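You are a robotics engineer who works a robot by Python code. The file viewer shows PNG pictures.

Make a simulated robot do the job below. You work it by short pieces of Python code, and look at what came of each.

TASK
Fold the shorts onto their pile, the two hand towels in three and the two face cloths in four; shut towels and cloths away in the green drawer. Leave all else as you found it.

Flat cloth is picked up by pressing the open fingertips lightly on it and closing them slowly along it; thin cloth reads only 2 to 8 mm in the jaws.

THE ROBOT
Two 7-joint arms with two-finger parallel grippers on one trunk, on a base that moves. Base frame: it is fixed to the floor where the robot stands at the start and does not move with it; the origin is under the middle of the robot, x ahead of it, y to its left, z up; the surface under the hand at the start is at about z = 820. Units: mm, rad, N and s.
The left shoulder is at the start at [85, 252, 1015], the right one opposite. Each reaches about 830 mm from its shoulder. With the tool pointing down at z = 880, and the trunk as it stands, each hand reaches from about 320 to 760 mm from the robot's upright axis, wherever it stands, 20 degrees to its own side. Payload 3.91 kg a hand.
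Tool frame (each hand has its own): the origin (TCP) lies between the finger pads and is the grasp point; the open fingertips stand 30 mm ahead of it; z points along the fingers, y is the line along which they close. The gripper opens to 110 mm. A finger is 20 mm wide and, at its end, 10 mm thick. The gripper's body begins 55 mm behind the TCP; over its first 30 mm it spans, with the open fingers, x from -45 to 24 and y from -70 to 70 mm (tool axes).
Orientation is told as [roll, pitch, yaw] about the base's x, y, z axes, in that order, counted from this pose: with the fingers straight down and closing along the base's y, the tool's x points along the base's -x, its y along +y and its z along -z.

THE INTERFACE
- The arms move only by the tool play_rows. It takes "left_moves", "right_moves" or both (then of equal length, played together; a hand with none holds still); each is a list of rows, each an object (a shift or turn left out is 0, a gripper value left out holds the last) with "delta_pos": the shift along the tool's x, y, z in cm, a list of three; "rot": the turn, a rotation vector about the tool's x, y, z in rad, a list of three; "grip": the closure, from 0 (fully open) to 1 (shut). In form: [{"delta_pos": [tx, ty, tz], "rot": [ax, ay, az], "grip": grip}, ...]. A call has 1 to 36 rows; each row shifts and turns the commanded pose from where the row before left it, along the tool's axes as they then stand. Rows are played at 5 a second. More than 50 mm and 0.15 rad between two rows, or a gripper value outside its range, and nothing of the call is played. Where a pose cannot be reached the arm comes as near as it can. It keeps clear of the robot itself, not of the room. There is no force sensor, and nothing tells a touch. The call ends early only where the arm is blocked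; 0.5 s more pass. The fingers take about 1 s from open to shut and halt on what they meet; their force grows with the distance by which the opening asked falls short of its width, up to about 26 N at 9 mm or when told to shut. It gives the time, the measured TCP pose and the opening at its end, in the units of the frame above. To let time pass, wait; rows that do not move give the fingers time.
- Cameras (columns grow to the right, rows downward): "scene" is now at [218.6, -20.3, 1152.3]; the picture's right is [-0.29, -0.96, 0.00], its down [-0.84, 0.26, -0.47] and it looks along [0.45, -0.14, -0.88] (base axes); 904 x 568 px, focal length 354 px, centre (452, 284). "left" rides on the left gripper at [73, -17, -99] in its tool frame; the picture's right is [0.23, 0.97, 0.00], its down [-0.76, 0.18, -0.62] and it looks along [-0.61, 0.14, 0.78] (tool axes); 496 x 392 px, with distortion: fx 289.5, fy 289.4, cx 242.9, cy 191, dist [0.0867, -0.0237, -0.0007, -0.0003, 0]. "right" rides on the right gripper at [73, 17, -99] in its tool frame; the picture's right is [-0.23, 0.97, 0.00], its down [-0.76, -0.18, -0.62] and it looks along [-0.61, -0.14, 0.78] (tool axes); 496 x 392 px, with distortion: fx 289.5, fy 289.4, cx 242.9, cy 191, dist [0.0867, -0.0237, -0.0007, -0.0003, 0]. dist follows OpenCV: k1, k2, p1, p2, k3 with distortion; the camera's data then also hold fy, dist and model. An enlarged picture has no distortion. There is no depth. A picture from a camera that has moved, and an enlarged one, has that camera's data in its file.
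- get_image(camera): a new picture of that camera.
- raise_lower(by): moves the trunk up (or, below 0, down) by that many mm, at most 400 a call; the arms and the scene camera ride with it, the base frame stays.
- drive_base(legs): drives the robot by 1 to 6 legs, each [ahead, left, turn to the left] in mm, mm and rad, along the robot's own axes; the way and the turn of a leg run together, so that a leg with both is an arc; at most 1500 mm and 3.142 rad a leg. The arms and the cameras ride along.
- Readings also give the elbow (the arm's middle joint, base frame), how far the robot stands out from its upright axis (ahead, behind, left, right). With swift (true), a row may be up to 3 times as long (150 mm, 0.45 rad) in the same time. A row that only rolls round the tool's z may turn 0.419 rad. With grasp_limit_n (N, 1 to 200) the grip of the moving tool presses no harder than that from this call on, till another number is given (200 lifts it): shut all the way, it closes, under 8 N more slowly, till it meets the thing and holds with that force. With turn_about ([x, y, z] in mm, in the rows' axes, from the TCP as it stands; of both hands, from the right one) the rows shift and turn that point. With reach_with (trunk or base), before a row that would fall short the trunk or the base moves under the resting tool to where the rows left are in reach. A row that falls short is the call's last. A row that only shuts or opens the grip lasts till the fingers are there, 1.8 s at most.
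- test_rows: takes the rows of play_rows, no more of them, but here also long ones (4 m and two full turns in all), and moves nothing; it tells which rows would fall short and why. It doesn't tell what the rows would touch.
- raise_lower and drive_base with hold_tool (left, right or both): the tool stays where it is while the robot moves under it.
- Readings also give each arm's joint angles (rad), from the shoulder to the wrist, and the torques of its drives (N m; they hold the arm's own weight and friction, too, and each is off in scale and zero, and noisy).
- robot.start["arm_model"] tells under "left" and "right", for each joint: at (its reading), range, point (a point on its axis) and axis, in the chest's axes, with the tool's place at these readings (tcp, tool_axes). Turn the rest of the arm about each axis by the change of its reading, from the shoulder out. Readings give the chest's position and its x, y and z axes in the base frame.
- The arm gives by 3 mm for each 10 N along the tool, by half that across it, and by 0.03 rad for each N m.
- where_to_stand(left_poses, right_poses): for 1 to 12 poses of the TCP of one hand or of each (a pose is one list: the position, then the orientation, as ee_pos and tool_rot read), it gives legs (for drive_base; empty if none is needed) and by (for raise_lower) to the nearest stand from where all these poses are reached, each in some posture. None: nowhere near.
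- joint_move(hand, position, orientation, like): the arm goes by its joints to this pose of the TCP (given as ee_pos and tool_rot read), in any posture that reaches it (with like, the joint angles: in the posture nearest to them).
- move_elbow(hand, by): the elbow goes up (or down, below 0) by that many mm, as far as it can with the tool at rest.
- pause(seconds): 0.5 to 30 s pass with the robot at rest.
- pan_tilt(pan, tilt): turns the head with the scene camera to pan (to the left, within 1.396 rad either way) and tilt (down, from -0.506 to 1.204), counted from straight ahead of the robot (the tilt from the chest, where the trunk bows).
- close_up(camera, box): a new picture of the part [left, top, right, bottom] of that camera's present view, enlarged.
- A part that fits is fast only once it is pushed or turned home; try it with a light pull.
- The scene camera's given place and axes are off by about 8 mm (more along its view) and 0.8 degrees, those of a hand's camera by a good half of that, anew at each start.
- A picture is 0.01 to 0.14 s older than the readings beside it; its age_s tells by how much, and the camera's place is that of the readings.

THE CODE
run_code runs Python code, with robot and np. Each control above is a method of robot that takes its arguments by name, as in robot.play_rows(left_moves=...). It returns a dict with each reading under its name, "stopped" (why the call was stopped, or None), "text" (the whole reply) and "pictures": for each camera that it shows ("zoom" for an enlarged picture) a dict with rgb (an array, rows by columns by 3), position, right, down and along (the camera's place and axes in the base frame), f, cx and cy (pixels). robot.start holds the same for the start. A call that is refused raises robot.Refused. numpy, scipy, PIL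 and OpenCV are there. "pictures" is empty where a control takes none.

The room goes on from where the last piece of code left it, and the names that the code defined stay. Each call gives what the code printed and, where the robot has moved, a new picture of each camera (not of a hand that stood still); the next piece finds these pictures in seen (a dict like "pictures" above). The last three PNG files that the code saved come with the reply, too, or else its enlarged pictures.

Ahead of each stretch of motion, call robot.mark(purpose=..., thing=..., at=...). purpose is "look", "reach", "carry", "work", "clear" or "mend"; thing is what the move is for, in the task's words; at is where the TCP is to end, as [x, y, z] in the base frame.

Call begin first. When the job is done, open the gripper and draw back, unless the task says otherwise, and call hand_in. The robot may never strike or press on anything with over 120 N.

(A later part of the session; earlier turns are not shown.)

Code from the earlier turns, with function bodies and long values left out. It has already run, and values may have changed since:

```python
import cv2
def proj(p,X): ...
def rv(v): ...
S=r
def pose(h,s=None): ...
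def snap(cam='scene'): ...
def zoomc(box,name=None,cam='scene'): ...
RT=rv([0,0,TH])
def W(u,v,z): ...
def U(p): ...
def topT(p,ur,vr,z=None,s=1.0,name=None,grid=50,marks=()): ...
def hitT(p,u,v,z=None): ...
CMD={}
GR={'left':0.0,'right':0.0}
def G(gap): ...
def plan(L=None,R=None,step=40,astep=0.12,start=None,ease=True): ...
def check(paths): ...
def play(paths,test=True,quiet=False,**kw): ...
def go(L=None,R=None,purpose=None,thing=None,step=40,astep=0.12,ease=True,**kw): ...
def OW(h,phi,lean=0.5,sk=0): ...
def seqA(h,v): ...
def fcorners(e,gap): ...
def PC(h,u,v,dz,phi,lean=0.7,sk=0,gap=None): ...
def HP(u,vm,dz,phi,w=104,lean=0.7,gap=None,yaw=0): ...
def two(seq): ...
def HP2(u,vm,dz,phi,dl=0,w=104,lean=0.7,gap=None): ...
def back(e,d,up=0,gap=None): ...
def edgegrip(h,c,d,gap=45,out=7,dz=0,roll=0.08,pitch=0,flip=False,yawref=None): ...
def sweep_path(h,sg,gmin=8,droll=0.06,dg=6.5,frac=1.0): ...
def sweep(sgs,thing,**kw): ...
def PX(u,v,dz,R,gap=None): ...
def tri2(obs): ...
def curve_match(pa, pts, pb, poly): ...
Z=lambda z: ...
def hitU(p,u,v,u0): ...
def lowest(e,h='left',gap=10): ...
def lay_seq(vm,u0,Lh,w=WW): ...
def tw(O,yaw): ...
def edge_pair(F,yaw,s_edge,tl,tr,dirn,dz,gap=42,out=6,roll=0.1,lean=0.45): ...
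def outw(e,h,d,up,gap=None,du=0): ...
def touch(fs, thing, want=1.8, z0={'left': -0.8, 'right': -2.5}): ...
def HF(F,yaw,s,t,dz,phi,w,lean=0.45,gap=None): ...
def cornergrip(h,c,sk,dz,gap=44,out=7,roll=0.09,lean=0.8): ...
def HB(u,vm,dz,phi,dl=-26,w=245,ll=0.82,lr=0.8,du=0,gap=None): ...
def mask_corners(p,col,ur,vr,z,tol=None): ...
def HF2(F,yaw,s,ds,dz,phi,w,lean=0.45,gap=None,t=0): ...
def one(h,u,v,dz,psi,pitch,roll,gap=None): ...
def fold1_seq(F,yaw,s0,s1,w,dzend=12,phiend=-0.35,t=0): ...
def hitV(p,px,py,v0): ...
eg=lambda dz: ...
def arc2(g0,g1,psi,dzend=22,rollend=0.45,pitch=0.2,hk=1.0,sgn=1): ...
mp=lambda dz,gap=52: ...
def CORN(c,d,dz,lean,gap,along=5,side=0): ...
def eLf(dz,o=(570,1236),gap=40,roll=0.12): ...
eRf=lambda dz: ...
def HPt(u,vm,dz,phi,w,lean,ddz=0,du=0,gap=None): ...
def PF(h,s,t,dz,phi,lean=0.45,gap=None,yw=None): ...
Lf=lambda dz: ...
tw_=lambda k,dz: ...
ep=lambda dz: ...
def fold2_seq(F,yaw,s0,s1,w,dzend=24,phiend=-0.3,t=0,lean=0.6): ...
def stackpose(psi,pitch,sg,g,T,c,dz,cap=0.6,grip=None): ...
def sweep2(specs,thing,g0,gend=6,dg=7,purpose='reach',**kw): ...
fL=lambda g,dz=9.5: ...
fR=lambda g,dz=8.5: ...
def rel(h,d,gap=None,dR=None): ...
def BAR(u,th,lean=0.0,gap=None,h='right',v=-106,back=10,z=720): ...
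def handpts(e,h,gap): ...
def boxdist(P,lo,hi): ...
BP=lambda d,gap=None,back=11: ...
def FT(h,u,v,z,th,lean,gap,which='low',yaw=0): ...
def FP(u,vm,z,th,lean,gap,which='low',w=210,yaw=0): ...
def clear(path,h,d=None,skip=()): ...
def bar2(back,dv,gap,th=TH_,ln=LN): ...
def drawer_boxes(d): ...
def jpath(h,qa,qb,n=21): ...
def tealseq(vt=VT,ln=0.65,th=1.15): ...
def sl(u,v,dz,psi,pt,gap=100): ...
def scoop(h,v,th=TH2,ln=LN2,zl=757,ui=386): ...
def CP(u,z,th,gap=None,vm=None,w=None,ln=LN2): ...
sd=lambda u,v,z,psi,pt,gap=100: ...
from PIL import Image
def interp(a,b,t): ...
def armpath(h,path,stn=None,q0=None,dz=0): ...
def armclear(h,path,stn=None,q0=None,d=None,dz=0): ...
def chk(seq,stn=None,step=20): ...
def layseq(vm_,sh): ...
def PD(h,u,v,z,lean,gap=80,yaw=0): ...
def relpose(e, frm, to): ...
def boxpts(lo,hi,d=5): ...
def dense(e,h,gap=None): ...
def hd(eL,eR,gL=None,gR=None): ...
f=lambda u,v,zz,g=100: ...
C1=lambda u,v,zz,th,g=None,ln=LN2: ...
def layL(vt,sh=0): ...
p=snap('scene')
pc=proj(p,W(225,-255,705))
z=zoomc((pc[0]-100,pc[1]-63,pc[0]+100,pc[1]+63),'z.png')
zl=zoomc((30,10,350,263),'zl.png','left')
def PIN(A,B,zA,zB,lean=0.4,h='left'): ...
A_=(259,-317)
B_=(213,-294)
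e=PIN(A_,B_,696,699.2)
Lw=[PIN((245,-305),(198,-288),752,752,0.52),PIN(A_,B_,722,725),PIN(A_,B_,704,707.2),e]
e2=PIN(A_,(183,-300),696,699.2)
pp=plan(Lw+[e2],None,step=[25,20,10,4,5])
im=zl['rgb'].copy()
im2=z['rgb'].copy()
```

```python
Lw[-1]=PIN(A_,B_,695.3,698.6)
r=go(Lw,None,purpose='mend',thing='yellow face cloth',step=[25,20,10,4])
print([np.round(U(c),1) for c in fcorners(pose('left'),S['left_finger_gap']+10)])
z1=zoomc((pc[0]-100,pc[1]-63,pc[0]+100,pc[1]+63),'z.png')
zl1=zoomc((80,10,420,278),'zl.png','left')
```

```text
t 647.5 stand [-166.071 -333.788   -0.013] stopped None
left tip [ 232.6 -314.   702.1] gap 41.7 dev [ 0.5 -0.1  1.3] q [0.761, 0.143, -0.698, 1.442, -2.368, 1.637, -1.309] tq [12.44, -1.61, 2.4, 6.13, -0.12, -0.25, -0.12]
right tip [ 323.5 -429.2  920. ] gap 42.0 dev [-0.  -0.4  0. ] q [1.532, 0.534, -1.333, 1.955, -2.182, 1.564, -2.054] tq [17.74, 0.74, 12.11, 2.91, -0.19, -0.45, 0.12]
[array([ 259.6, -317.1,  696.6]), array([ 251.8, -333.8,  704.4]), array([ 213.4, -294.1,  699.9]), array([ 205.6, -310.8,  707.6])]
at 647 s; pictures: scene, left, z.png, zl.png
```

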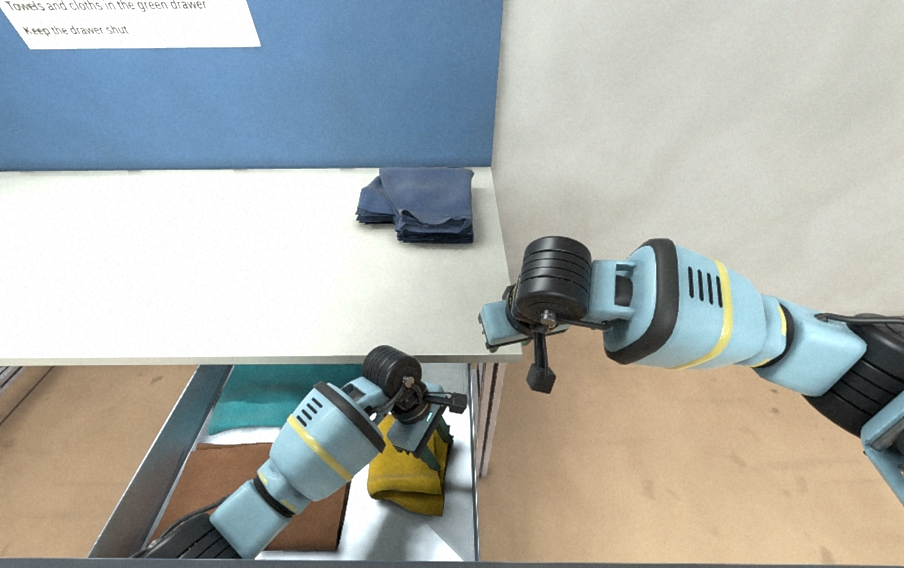

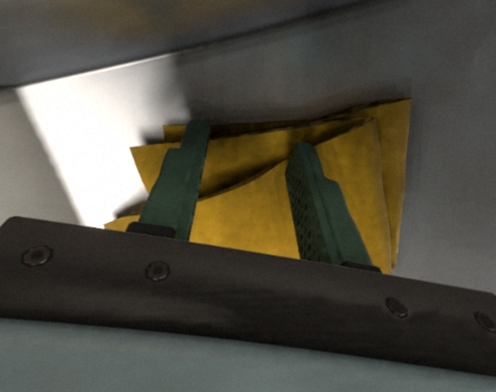

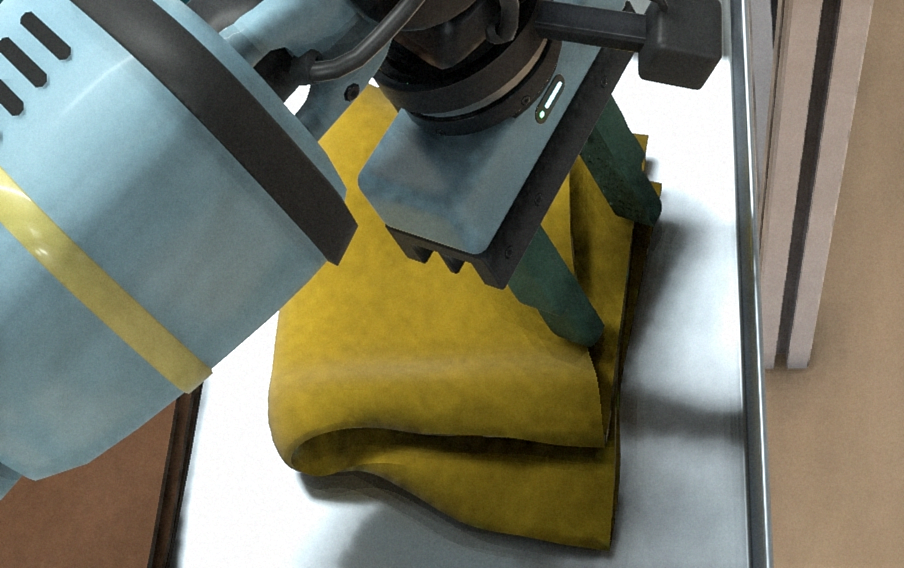

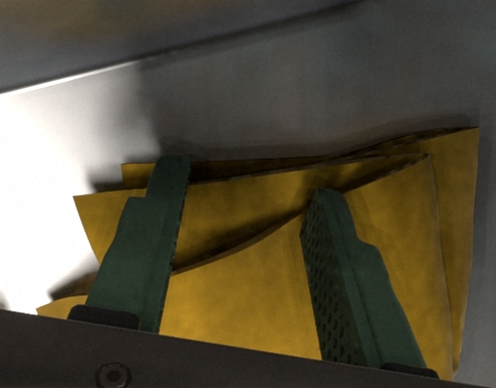

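```python
Bs=[np.array(B_)+(np.array((181,-300))-np.array(B_))*t for t in(0.2,0.4,0.6,0.8,1.0)]
path=[PIN(A_,b,694.7,698.1) for b in Bs]
robot.mark(purpose='mend',thing='yellow face cloth',at=[float(x) for x in path[-1][0]])
r=play({'left':path})
print([np.round(U(c),1) for c in fcorners(pose('left'),S['left_finger_gap']+10)])
z1=zoomc((pc[0]-100,pc[1]-63,pc[0]+100,pc[1]+63),'z.png')
zl1=zoomc((60,10,440,310),'zl.png','left')
```

```text
t 648.8 stand [-166.071 -333.788   -0.013] stopped None
left tip [ 218.8 -317.4  701.3] gap 69.3 dev [0.8 0.1 1. ] q [0.639, 0.155, -0.648, 1.588, -2.464, 1.585, -1.086] tq [9.08, -1.35, 1.61, 6.81, 0.02, -0.24, -0.06]
right tip [ 323.7 -429.2  920. ] gap 42.0 dev [ 0.2 -0.4  0. ] q [1.534, 0.534, -1.332, 1.957, -2.182, 1.566, -2.054] tq [17.85, 0.36, 12.47, 3.15, -0.23, -0.28, 0.22]
[array([ 259.3, -317.1,  695.6]), array([ 255.6, -335.1,  703.4]), array([ 182. , -299.7,  699.3]), array([ 178.3, -317.7,  707.1])]
at 649 s; pictures: scene, left, z.png, zl.png
```

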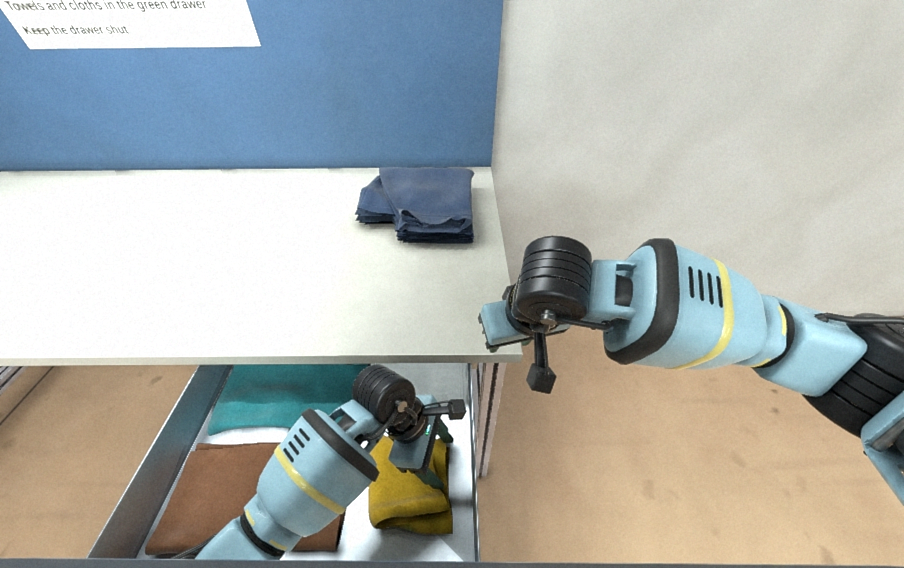

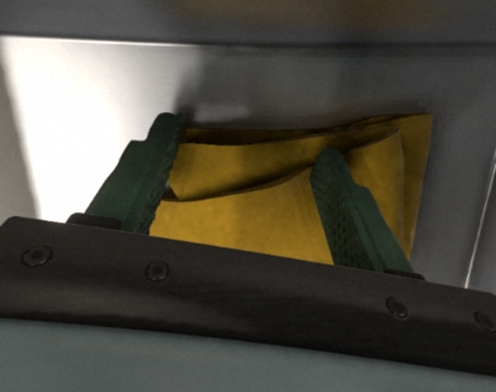

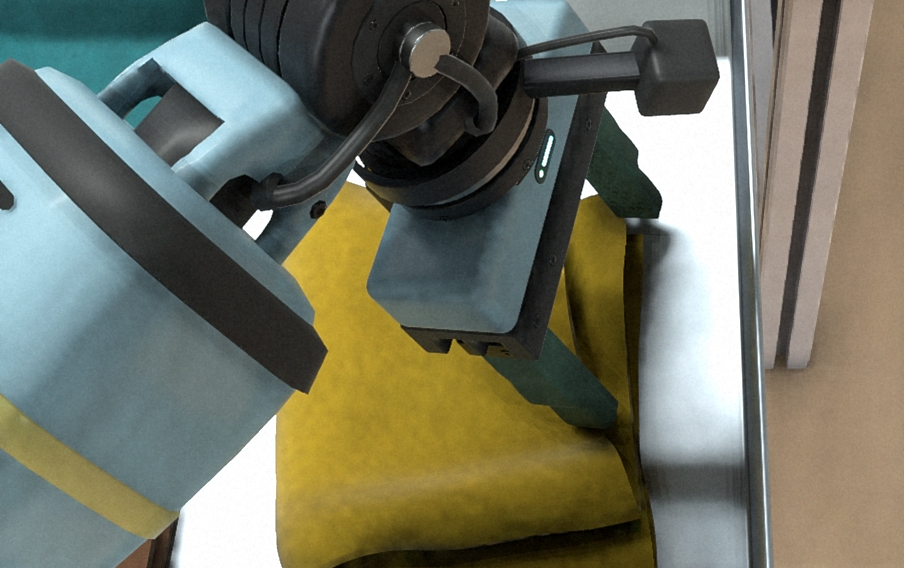

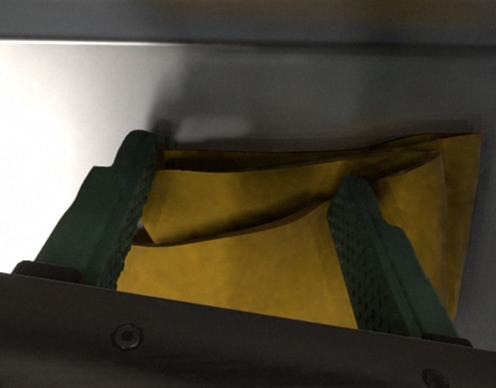

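```python
p=snap('scene'); pc=proj(p,W(190,-260,705)); z1=zoomc((pc[0]-110,pc[1]-69,pc[0]+110,pc[1]+69),'z.png')
topT(z1,(90,330),(-380,-140),z=697,s=3,name='t.png',grid=20)
```

```text
at 649 s; pictures: z.png, t.png
```

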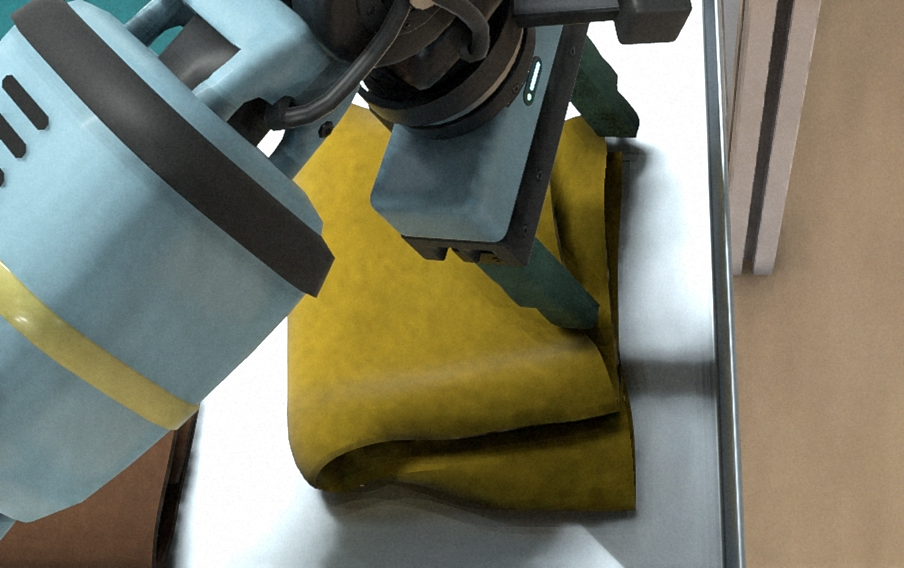

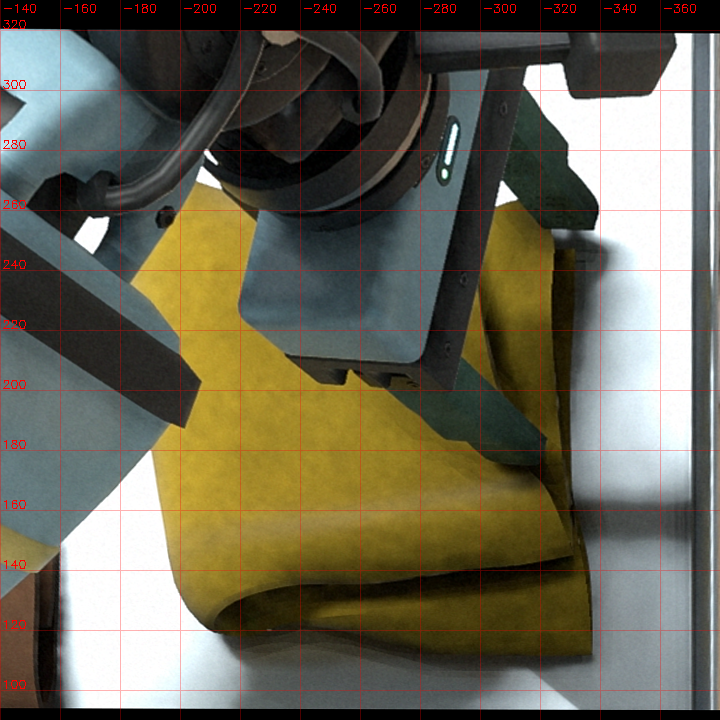

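```python
A_=(231,-314);B_=(183,-299.5)
Lw=[PIN((259,-317),(181,-300),716,714),PIN((238,-315),(182,-300),716,716),PIN(A_,B_,704,708),PIN(A_,B_,691.6,696.0)]
pp=plan(Lw,None,step=[10,6,7,5]); print(check(pp),clear(pp['left'],'left'))
r=go(Lw,None,purpose='mend',thing='yellow face cloth',step=[10,6,7,5])
print([np.round(U(c),1) for c in fcorners(pose('left'),S['left_finger_gap']+10)])
z1=zoomc((pc[0]-110,pc[1]-69,pc[0]+110,pc[1]+69),'z.png')
zl1=zoomc((60,10,440,310),'zl.png','left')
```

```text
every row is in reach {'front': 81, 'left': 359, 'right': 31, 'floor': 1, 'table': 58, 'bar': 160, 'legR': 125, 'legL': 237}
t 650.8 stand [-166.171 -333.782   -0.013] stopped None
left tip [ 205.1 -316.5  700.6] gap 39.6 dev [ 0.4 -0.7  2.9] q [0.644, 0.159, -0.663, 1.58, -2.431, 1.627, -1.129] tq [9.17, -0.66, 1.91, 5.14, -0.55, -0.21, -0.1]
right tip [ 323.3 -429.3  920. ] gap 42.0 dev [-0.2 -0.5  0. ] q [1.532, 0.534, -1.333, 1.955, -2.182, 1.564, -2.054] tq [17.39, 0.28, 11.6, 2.67, -0.23, -0.48, 0.13]
[array([ 231.1, -314.7,  694.6]), array([ 226.4, -332.5,  702.5]), array([ 183.8, -300.4,  698.8]), array([ 179.1, -318.2,  706.6])]
at 651 s; pictures: scene, left, z.png, zl.png
```

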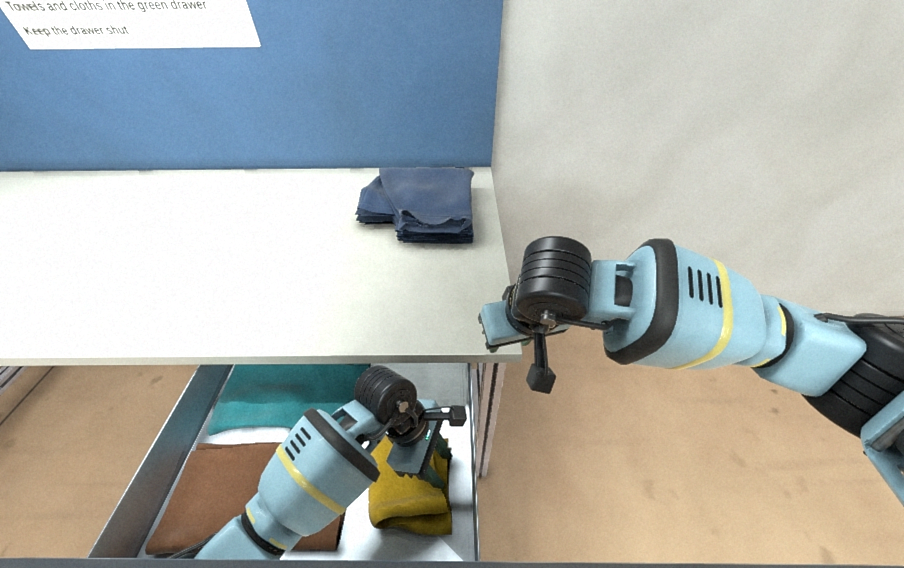

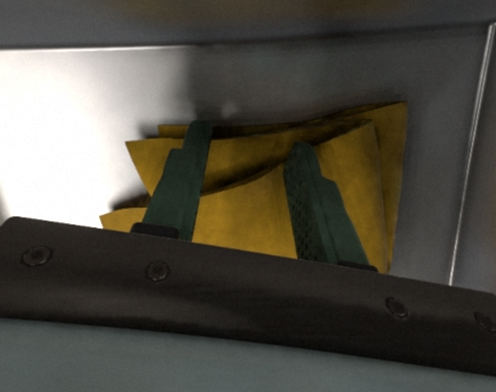

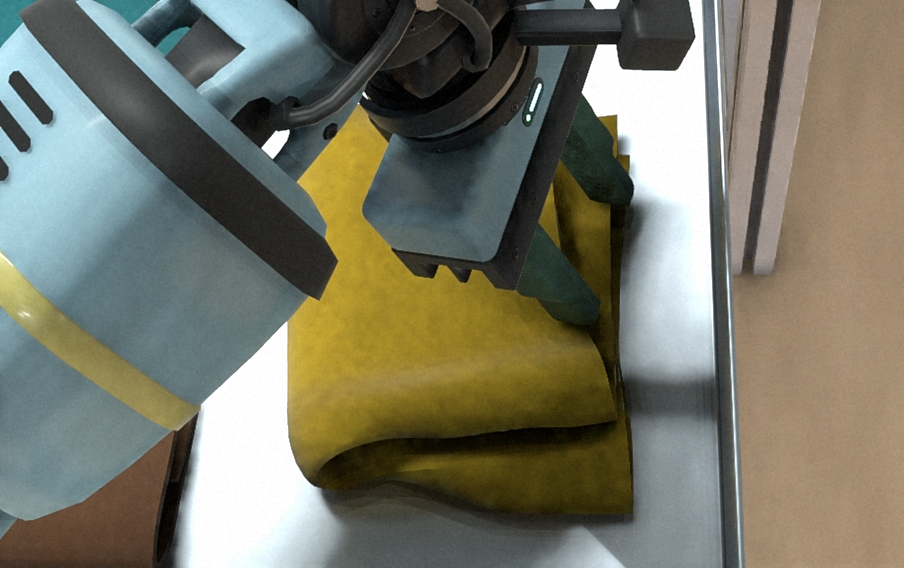

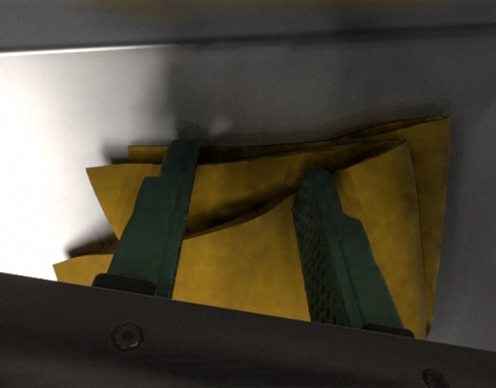

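```python
B0=np.array(B_); B1=np.array((150,-307.))
path=[PIN(A_,B0+(B1-B0)*t,691.6,696.0) for t in(0.2,0.4)]
robot.mark(purpose='mend',thing='yellow face cloth',at=[float(x) for x in path[-1][0]])
r=play({'left':path})
print([np.round(U(c),1) for c in fcorners(pose('left'),S['left_finger_gap']+10)])
z1=zoomc((pc[0]-110,pc[1]-69,pc[0]+110,pc[1]+69),'z.png')
zl1=zoomc((60,10,440,310),'zl.png','left')
```

```text
t 651.6 stand [-166.071 -333.788   -0.013] stopped None
left tip [ 200.8 -317.9  700.3] gap 51.9 dev [ 1.8 -0.5  2.6] q [0.595, 0.164, -0.649, 1.639, -2.477, 1.593, -1.035] tq [7.69, -0.79, 1.5, 5.41, -0.12, 0.21, -0.03]
right tip [ 323.5 -429.1  919.8] gap 42.0 dev [-0.1 -0.3 -0.2] q [1.532, 0.534, -1.333, 1.955, -2.182, 1.564, -2.054] tq [17.85, 0.24, 11.79, 3.39, -0.25, -0.36, 0.18]
[array([ 232.6, -314.6,  694.3]), array([ 229.7, -332.8,  702.1]), array([ 172. , -303.1,  698.4]), array([ 169. , -321.2,  706.3])]
at 652 s; pictures: scene, left, z.png, zl.png
```

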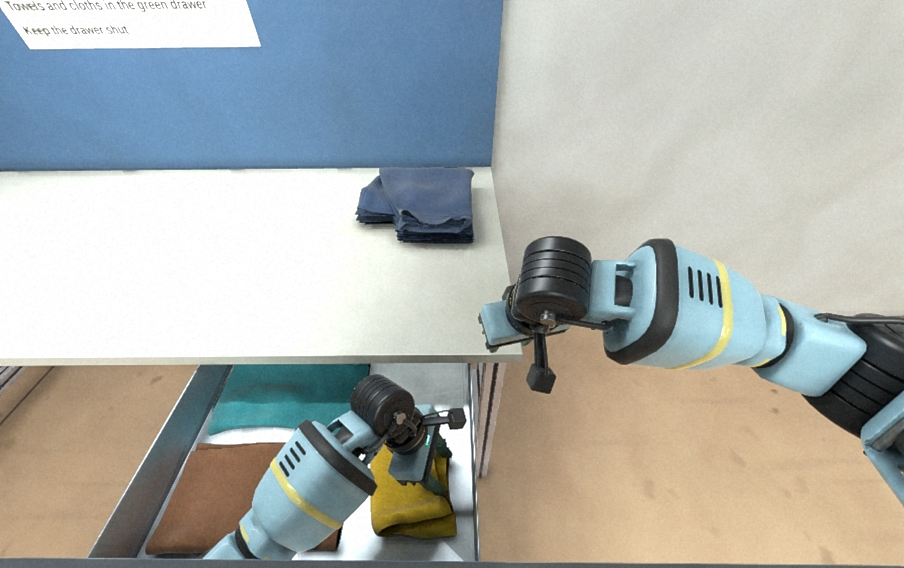

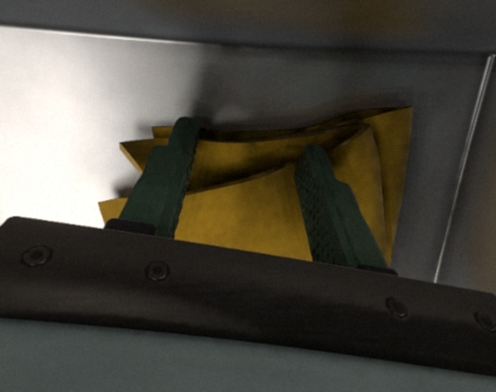

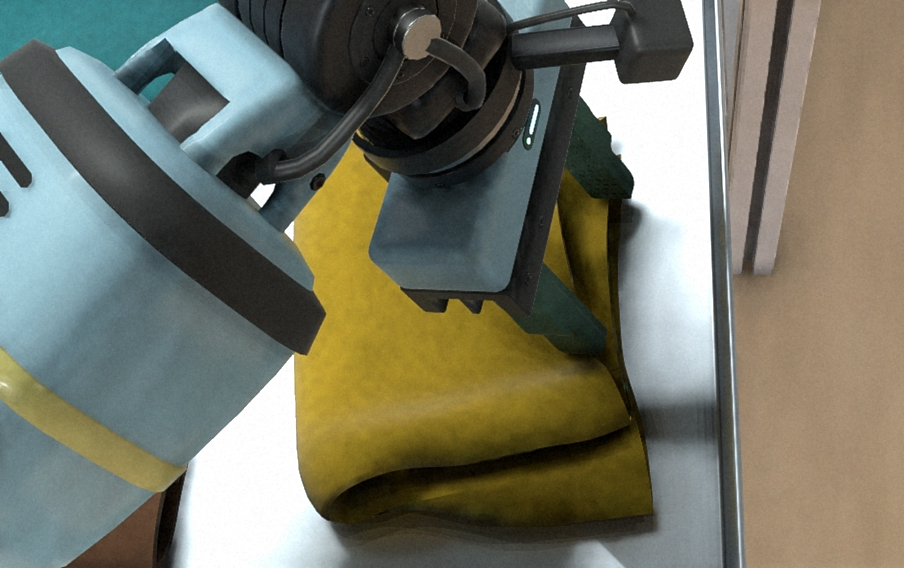

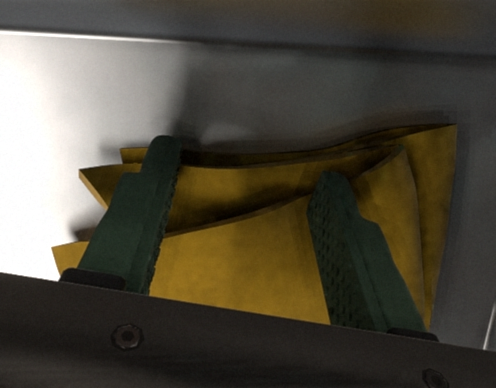

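```python
Lw=[PIN(A_,(177,-301),699,703),PIN((222,-305),(166,-295),735,737,0.5)]
r=go(Lw,None,purpose='mend',thing='yellow face cloth',step=[6,16])
z1=zoomc((pc[0]-110,pc[1]-69,pc[0]+110,pc[1]+69),'z.png')
zl1=zoomc((60,10,440,310),'zl.png','left')
topT(z1,(90,330),(-380,-140),z=697,s=3,name='t.png',grid=20)
```

```text
t 653.3 stand [-166.071 -333.788   -0.013] stopped None
left tip [ 192.8 -309.   740.6] gap 47.1 dev [ 0.3 -0.3 -0.2] q [0.541, 0.209, -0.571, 1.803, -2.393, 1.632, -1.023] tq [10.15, -0.18, 2.07, 7.03, 0.34, -0.34, -0.07]
right tip [ 323.8 -429.2  919.9] gap 42.0 dev [ 0.3 -0.4 -0.1] q [1.532, 0.534, -1.333, 1.955, -2.182, 1.564, -2.054] tq [18.49, -0.11, 12.16, 3.6, -0.27, -0.3, 0.24]
at 653 s; pictures: scene, left, z.png, zl.png, t.png
```

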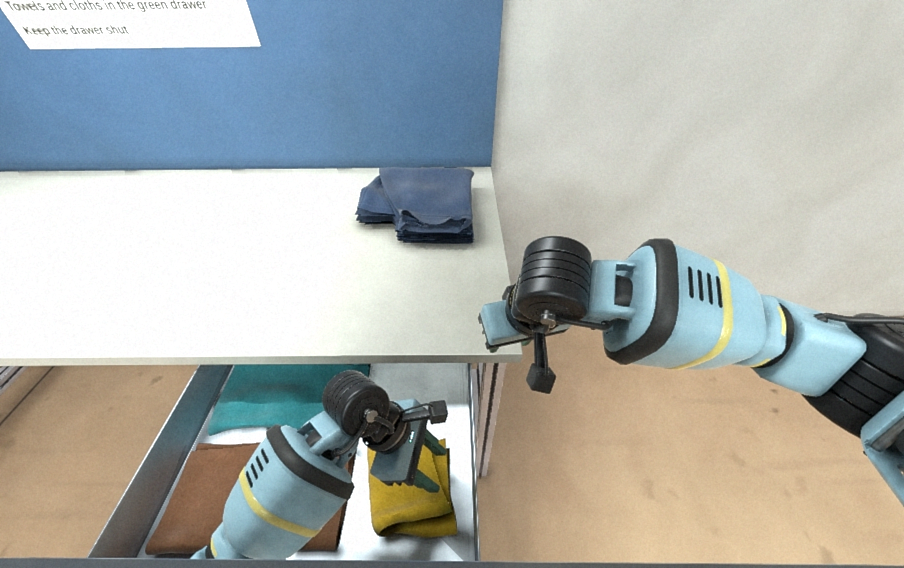

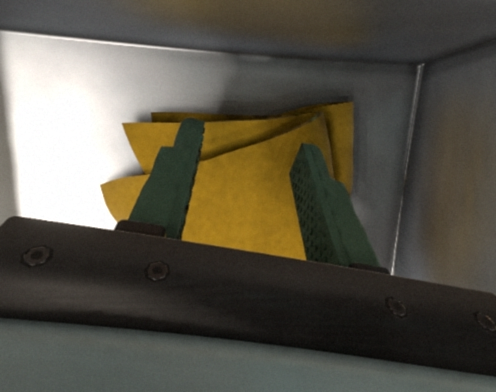

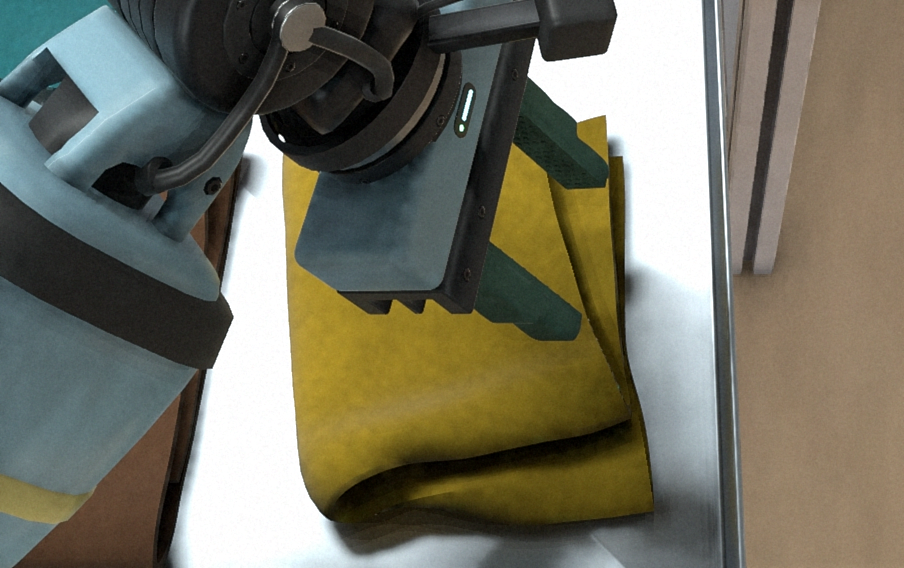

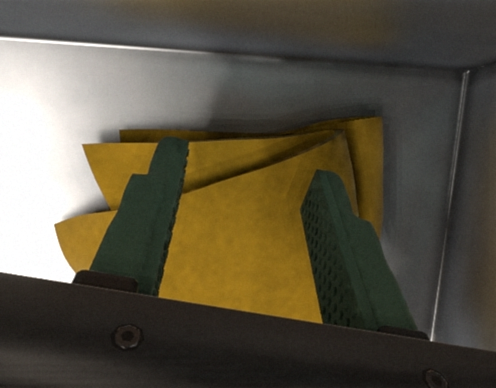

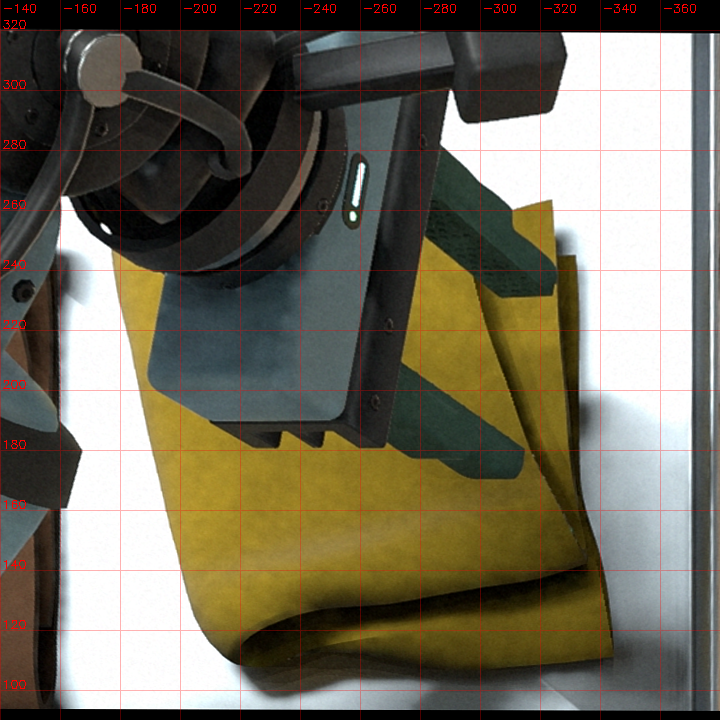

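```python
for nm,a_,b_ in(('layer2 corner',(605,116),(83,144)),('lower corner',(623,157),(120,130)),('top loop end',(630,421),(343,130)),('bottom loop end',(652,512),(383,118))):
    print(nm,tri2([(z1,*a_),(zl1,*b_)]))
print('top corner',hitT(zl1,55,225,686),hitT(zl1,55,225,692))
zl2=zoomc((230,70,390,196),'zl.png','left')
```

```text
layer2 corner (array([ 262.4, -322.2,  697.1]), [array([-3.4,  1.2]), array([-1.5, -3.5])])
lower corner (array([ 247.6, -330.1,  686.9]), [array([-4.1,  1.6]), array([-1.6, -4.1])])
top loop end (array([ 140.1, -333.4,  701.7]), [array([-4.8,  0.7]), array([-0.2, -4.1])])
bottom loop end (array([ 112.3, -341.8,  687.2]), [array([-5.1,  0.8]), array([-0.2, -4. ])])
top corner [ 279.456 -281.227  686.   ] [ 277.567 -282.265  692.   ]
at 653 s; pictures: zl.png
```

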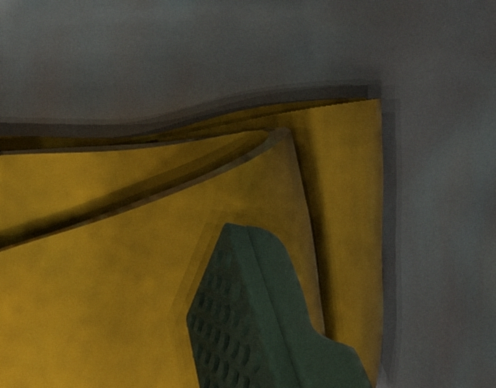

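```python
Lw=[PIN((213,-270),(164,-281),722,722,0.3),PIN((212,-266),(163,-277),706,706,0.25),PIN((212,-266),(163,-277),697.8,697.8,0.25)]
Ls_=[PIN((222,-266),(173,-276),697.8,697.8,0.25),PIN((260,-266),(210,-269),697.8,697.8,0.25),PIN((292,-266),(242,-263),697.8,697.8,0.25)]
stp=[18,10,5,8,14,12]
pp=plan(Lw+Ls_,None,step=stp); print(check(pp),clear(pp['left'],'left'),armclear('left',pp['left']),min(hd(x,(CMD['right'][0],CMD['right'][1],GR['right'])) for x in pp['left']))
r=go(Lw+Ls_,None,purpose='carry',thing='yellow face cloth',step=stp)
p=snap('scene'); pc=proj(p,W(250,-260,705)); z1=zoomc((pc[0]-100,pc[1]-63,pc[0]+100,pc[1]+63),'z.png')
zl1=zoomc((30,0,480,355),'zl.png','left')
topT(z1,(150,390),(-380,-140),z=700,s=3,name='t.png',grid=20)
```

```text
every row is in reach {'front': 41, 'left': 342, 'right': 49, 'floor': 8, 'table': 27, 'bar': 112, 'legR': 81, 'legL': 223} {'front': 101, 'left': 235, 'right': 192, 'table': 135, 'err': np.float64(0.3)} 83
t 656.7 stand [-166.071 -333.788   -0.013] stopped None
left tip [ 266.5 -274.9  702.4] gap 40.2 dev [ 0.1 -0.7  2.2] q [0.784, 0.278, -0.794, 1.552, -2.454, 1.51, -0.859] tq [10.78, -0.57, 2.81, 5.22, -0.33, -0.3, -0.13]
right tip [ 323.5 -429.2  920. ] gap 42.0 dev [-0.1 -0.4  0. ] q [1.531, 0.534, -1.333, 1.953, -2.183, 1.562, -2.054] tq [18.39, 0.37, 11.83, 2.97, -0.21, -0.43, 0.12]
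at 657 s; pictures: scene, left, z.png, zl.png, t.png
```

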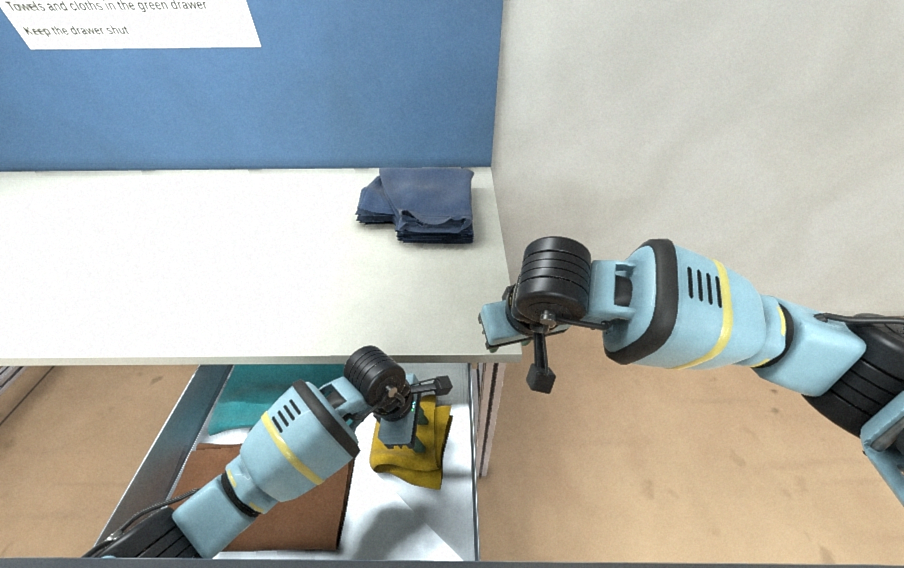

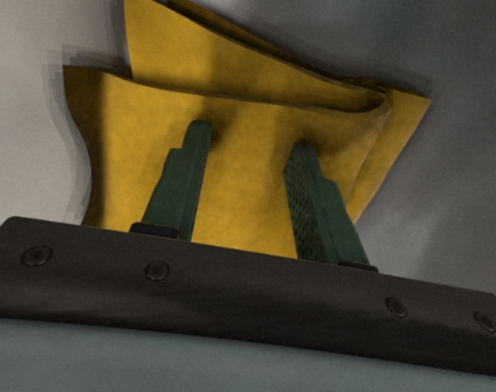

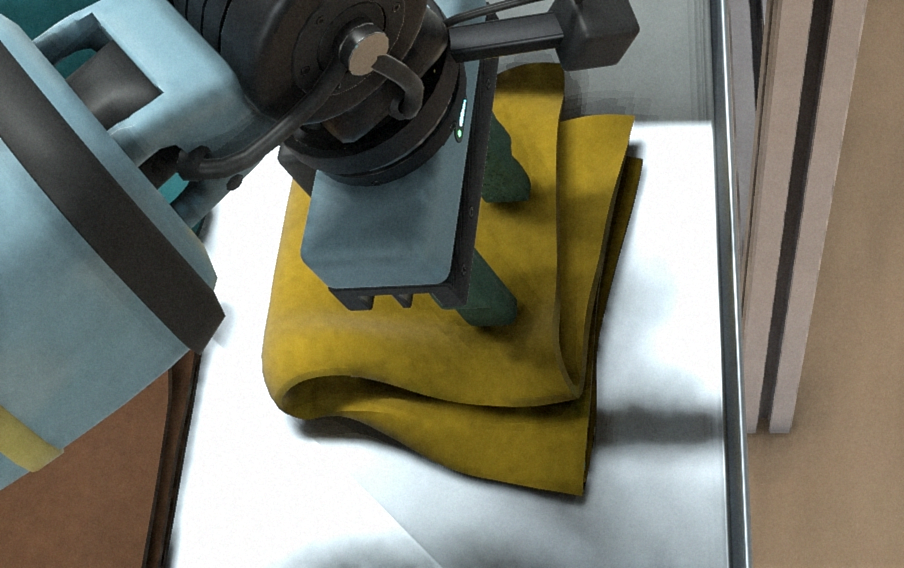

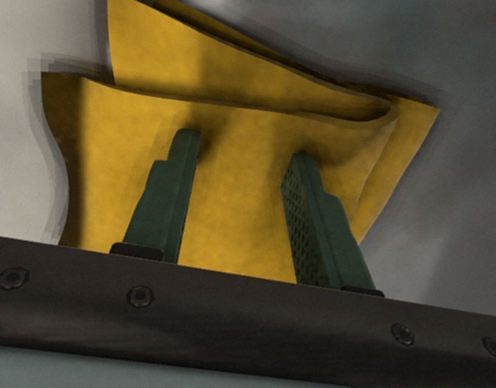

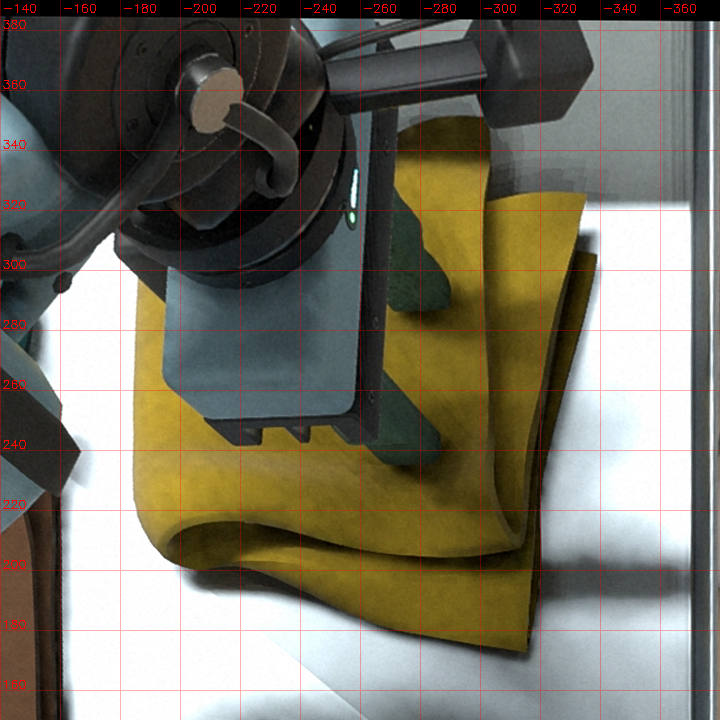

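```python
A_=(245,-281);B_=(190,-281)
Lw=[PIN((288,-267),(238,-264),722,724,0.25),PIN((262,-276),(208,-275),735,736,0.22),PIN(A_,B_,724,725,0.2),PIN(A_,B_,700.3,701.3,0.2)]
stp=[16,20,14,8]
pp=plan(Lw,None,step=stp); print(check(pp),clear(pp['left'],'left'))
r=go(Lw,None,purpose='mend',thing='yellow face cloth',step=stp)
print([np.round(U(c),1) for c in fcorners(pose('left'),S['left_finger_gap'])])
z1=zoomc((pc[0]-100,pc[1]-63,pc[0]+100,pc[1]+63),'z.png')
zl1=zoomc((80,10,420,278),'zl.png','left')
```

```text
every row is in reach {'front': 84, 'left': 349, 'right': 52, 'floor': 10, 'table': 27, 'bar': 151, 'legR': 117, 'legL': 237}
t 658.8 stand [-166.071 -333.788   -0.013] stopped None
left tip [ 217.4 -291.1  702.7] gap 45.0 dev [-0.2 -0.2 -0.1] q [0.717, 0.284, -0.867, 1.698, -2.538, 1.567, -0.67] tq [9.6, -0.65, 3.22, 7.07, -0.19, -0.14, 0.01]
right tip [ 323.6 -429.2  920. ] gap 42.0 dev [ 0.1 -0.4  0. ] q [1.532, 0.534, -1.333, 1.955, -2.182, 1.564, -2.054] tq [18.11, 0.18, 12.08, 2.86, -0.26, -0.35, 0.16]
[array([ 240. , -281.4,  700.4]), array([ 239.9, -301. ,  704.4]), array([ 195. , -281.2,  701. ]), array([ 194.9, -300.8,  705.1])]
at 659 s; pictures: scene, left, z.png, zl.png
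```

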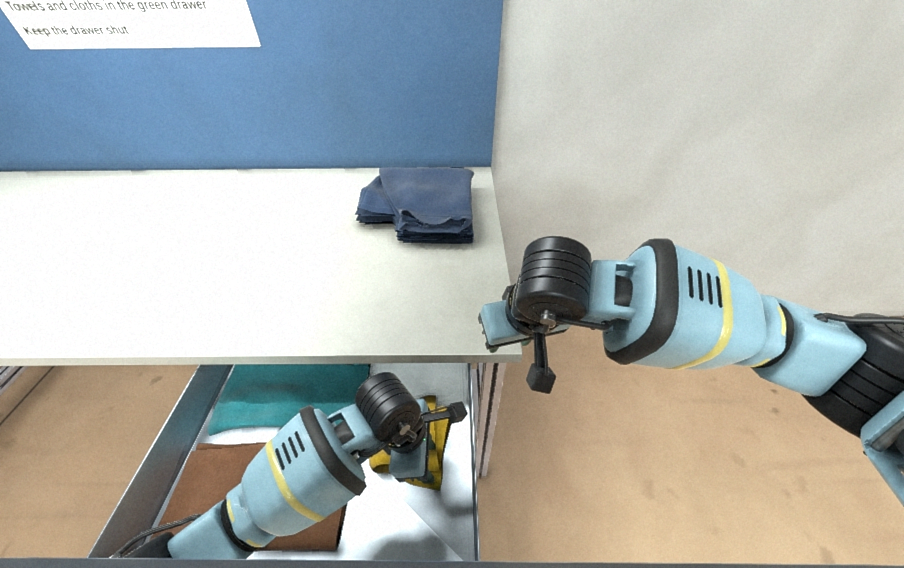

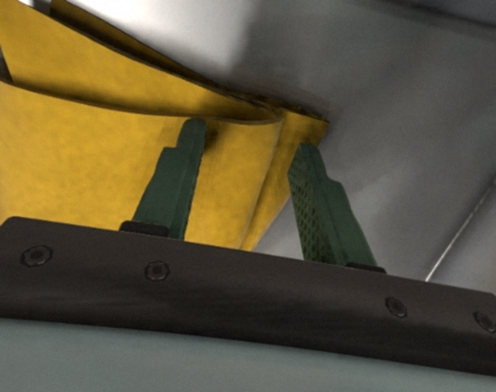

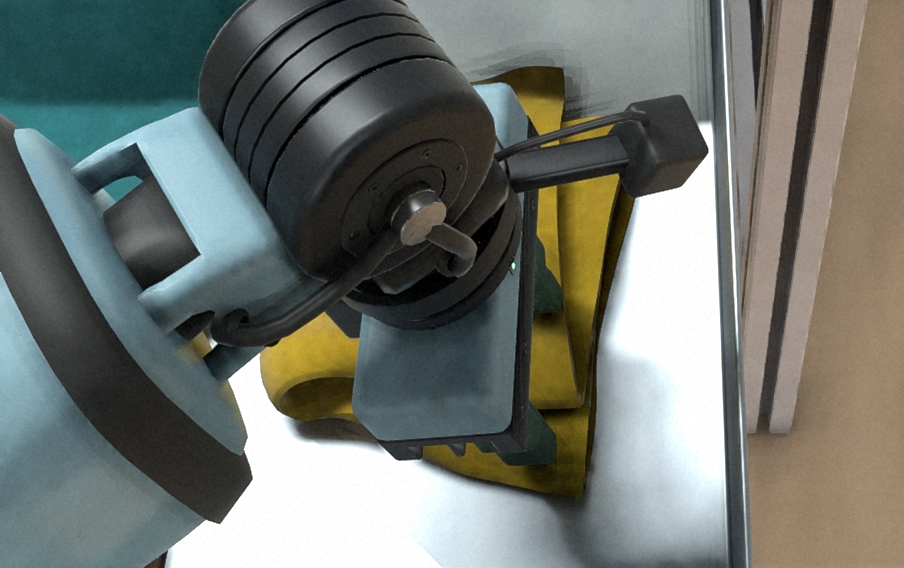

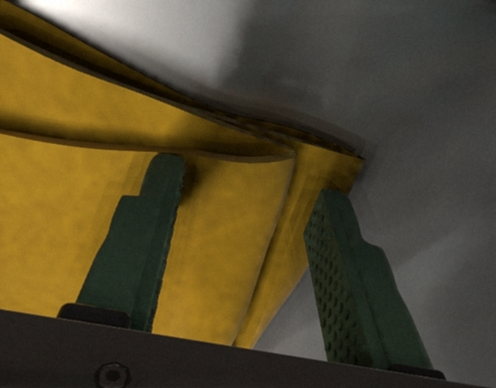

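```python
p0,R0_=CMD['left']; path=[]
for gp in(39,33,27,21,15,9,0,0):
    d=(45-max(gp,8))/2
    path.append((p0+RT@np.array([-d,0,0]),R0_,G(gp) if gp>0 else 1.0))
robot.mark(purpose='mend',thing='yellow face cloth',at=[float(x) for x in path[-1][0]])
r=play({'left':path})
z1=zoomc((pc[0]-100,pc[1]-63,pc[0]+100,pc[1]+63),'z.png')
zl1=zoomc((80,10,420,278),'zl.png','left')
```

```text
t 661.1 stand [-166.071 -333.788   -0.013] stopped None
left tip [ 199.4 -291.4  703. ] gap 5.7 dev [ 0.4 -0.7  0.2] q [0.689, 0.3, -0.883, 1.751, -2.55, 1.583, -0.639] tq [9.43, -0.52, 3.7, 6.37, 0.06, -0.21, 0.04]
right tip [ 323.6 -429.2  919.9] gap 42.0 dev [ 0.1 -0.4 -0.1] q [1.532, 0.534, -1.333, 1.955, -2.182, 1.564, -2.054] tq [18.13, 0.6, 12.03, 3.52, -0.18, -0.35, 0.14]
at 661 s; pictures: scene, left, z.png, zl.png
```

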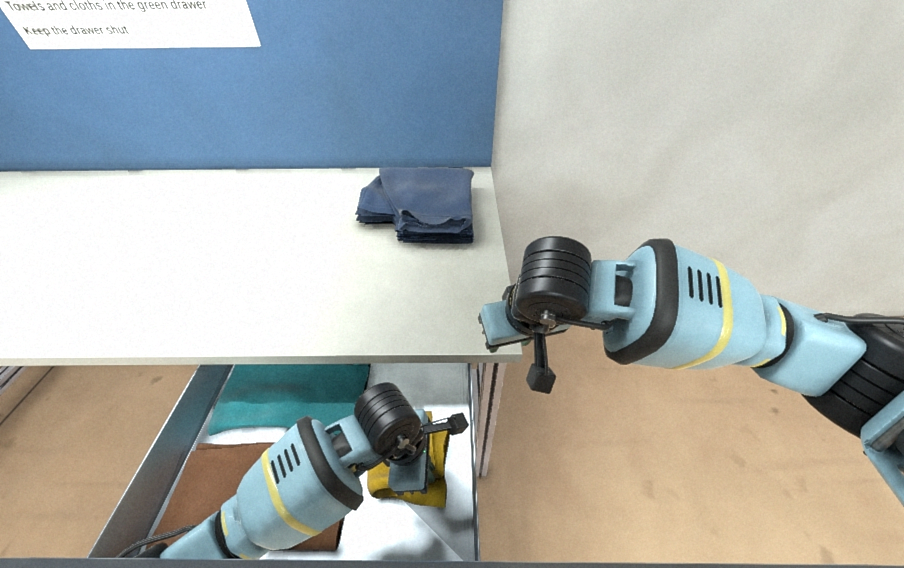

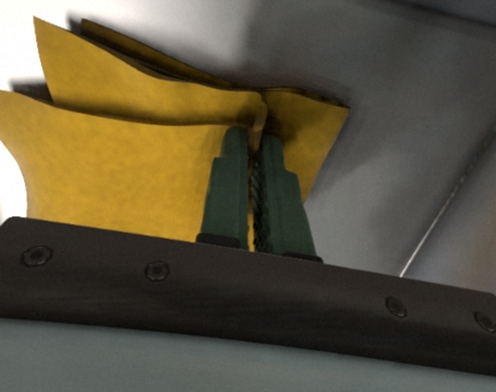

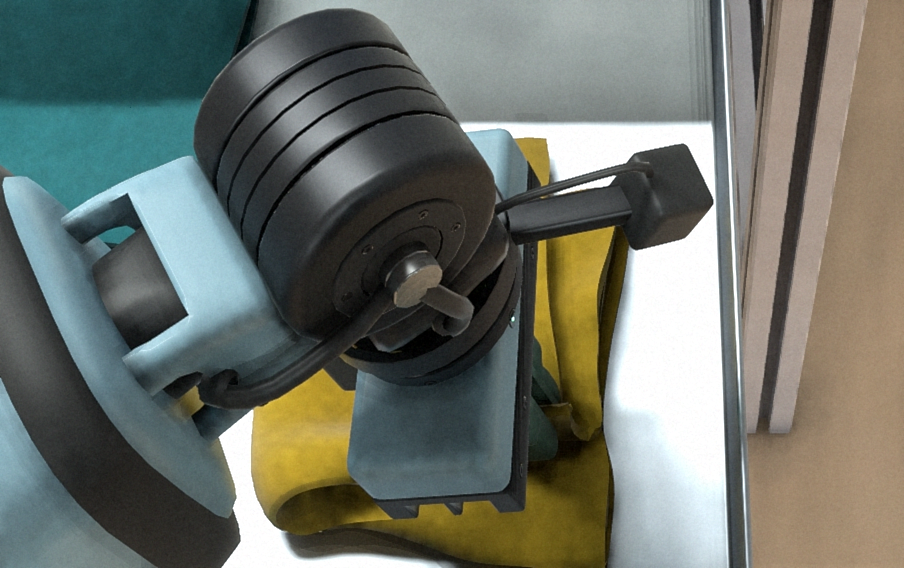

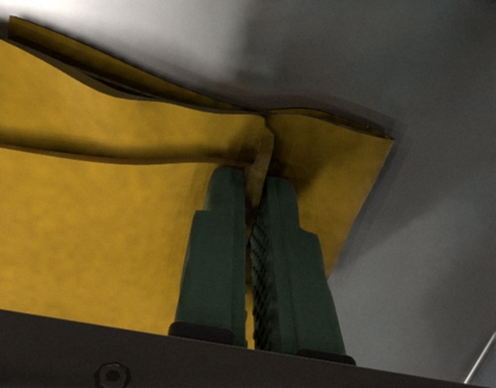

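```python
Lw=[rel('left',(-3,0,20)),rel('left',(-22,-1,28),dR=(0,0,-0.12)),rel('left',(-40,0,20),dR=(0,0,-0.22))]
pp=plan(Lw,None,step=[9,10,9]); print(check(pp),clear(pp['left'],'left'))
r=go(Lw,None,purpose='mend',thing='yellow face cloth',step=[9,10,9])
p=snap('scene'); pc=proj(p,W(205,-260,705)); z1=zoomc((pc[0]-100,pc[1]-63,pc[0]+100,pc[1]+63),'z.png')
zl1=zoomc((0,0,400,316),'zl.png','left')
```

```text
every row is in reach {'front': 37, 'left': 372, 'right': 57, 'floor': 16, 'table': 97, 'bar': 120, 'legR': 92, 'legL': 215}
t 663.1 stand [-166.071 -333.788   -0.013] stopped None
left tip [ 159.5 -291.7  722.2] gap 4.8 dev [ 0.5 -1.  -0.6] q [0.721, 0.374, -0.993, 1.892, -2.477, 1.627, -0.702] tq [10.28, -0.85, 3.91, 6.86, 0.08, -0.19, -0.15]
right tip [ 323.7 -429.2  920. ] gap 42.0 dev [ 0.2 -0.4  0. ] q [1.532, 0.534, -1.333, 1.955, -2.182, 1.564, -2.054] tq [17.1, 0.65, 11.93, 3.52, -0.23, -0.42, 0.13]
at 663 s; pictures: scene, left, z.png, zl.png
```

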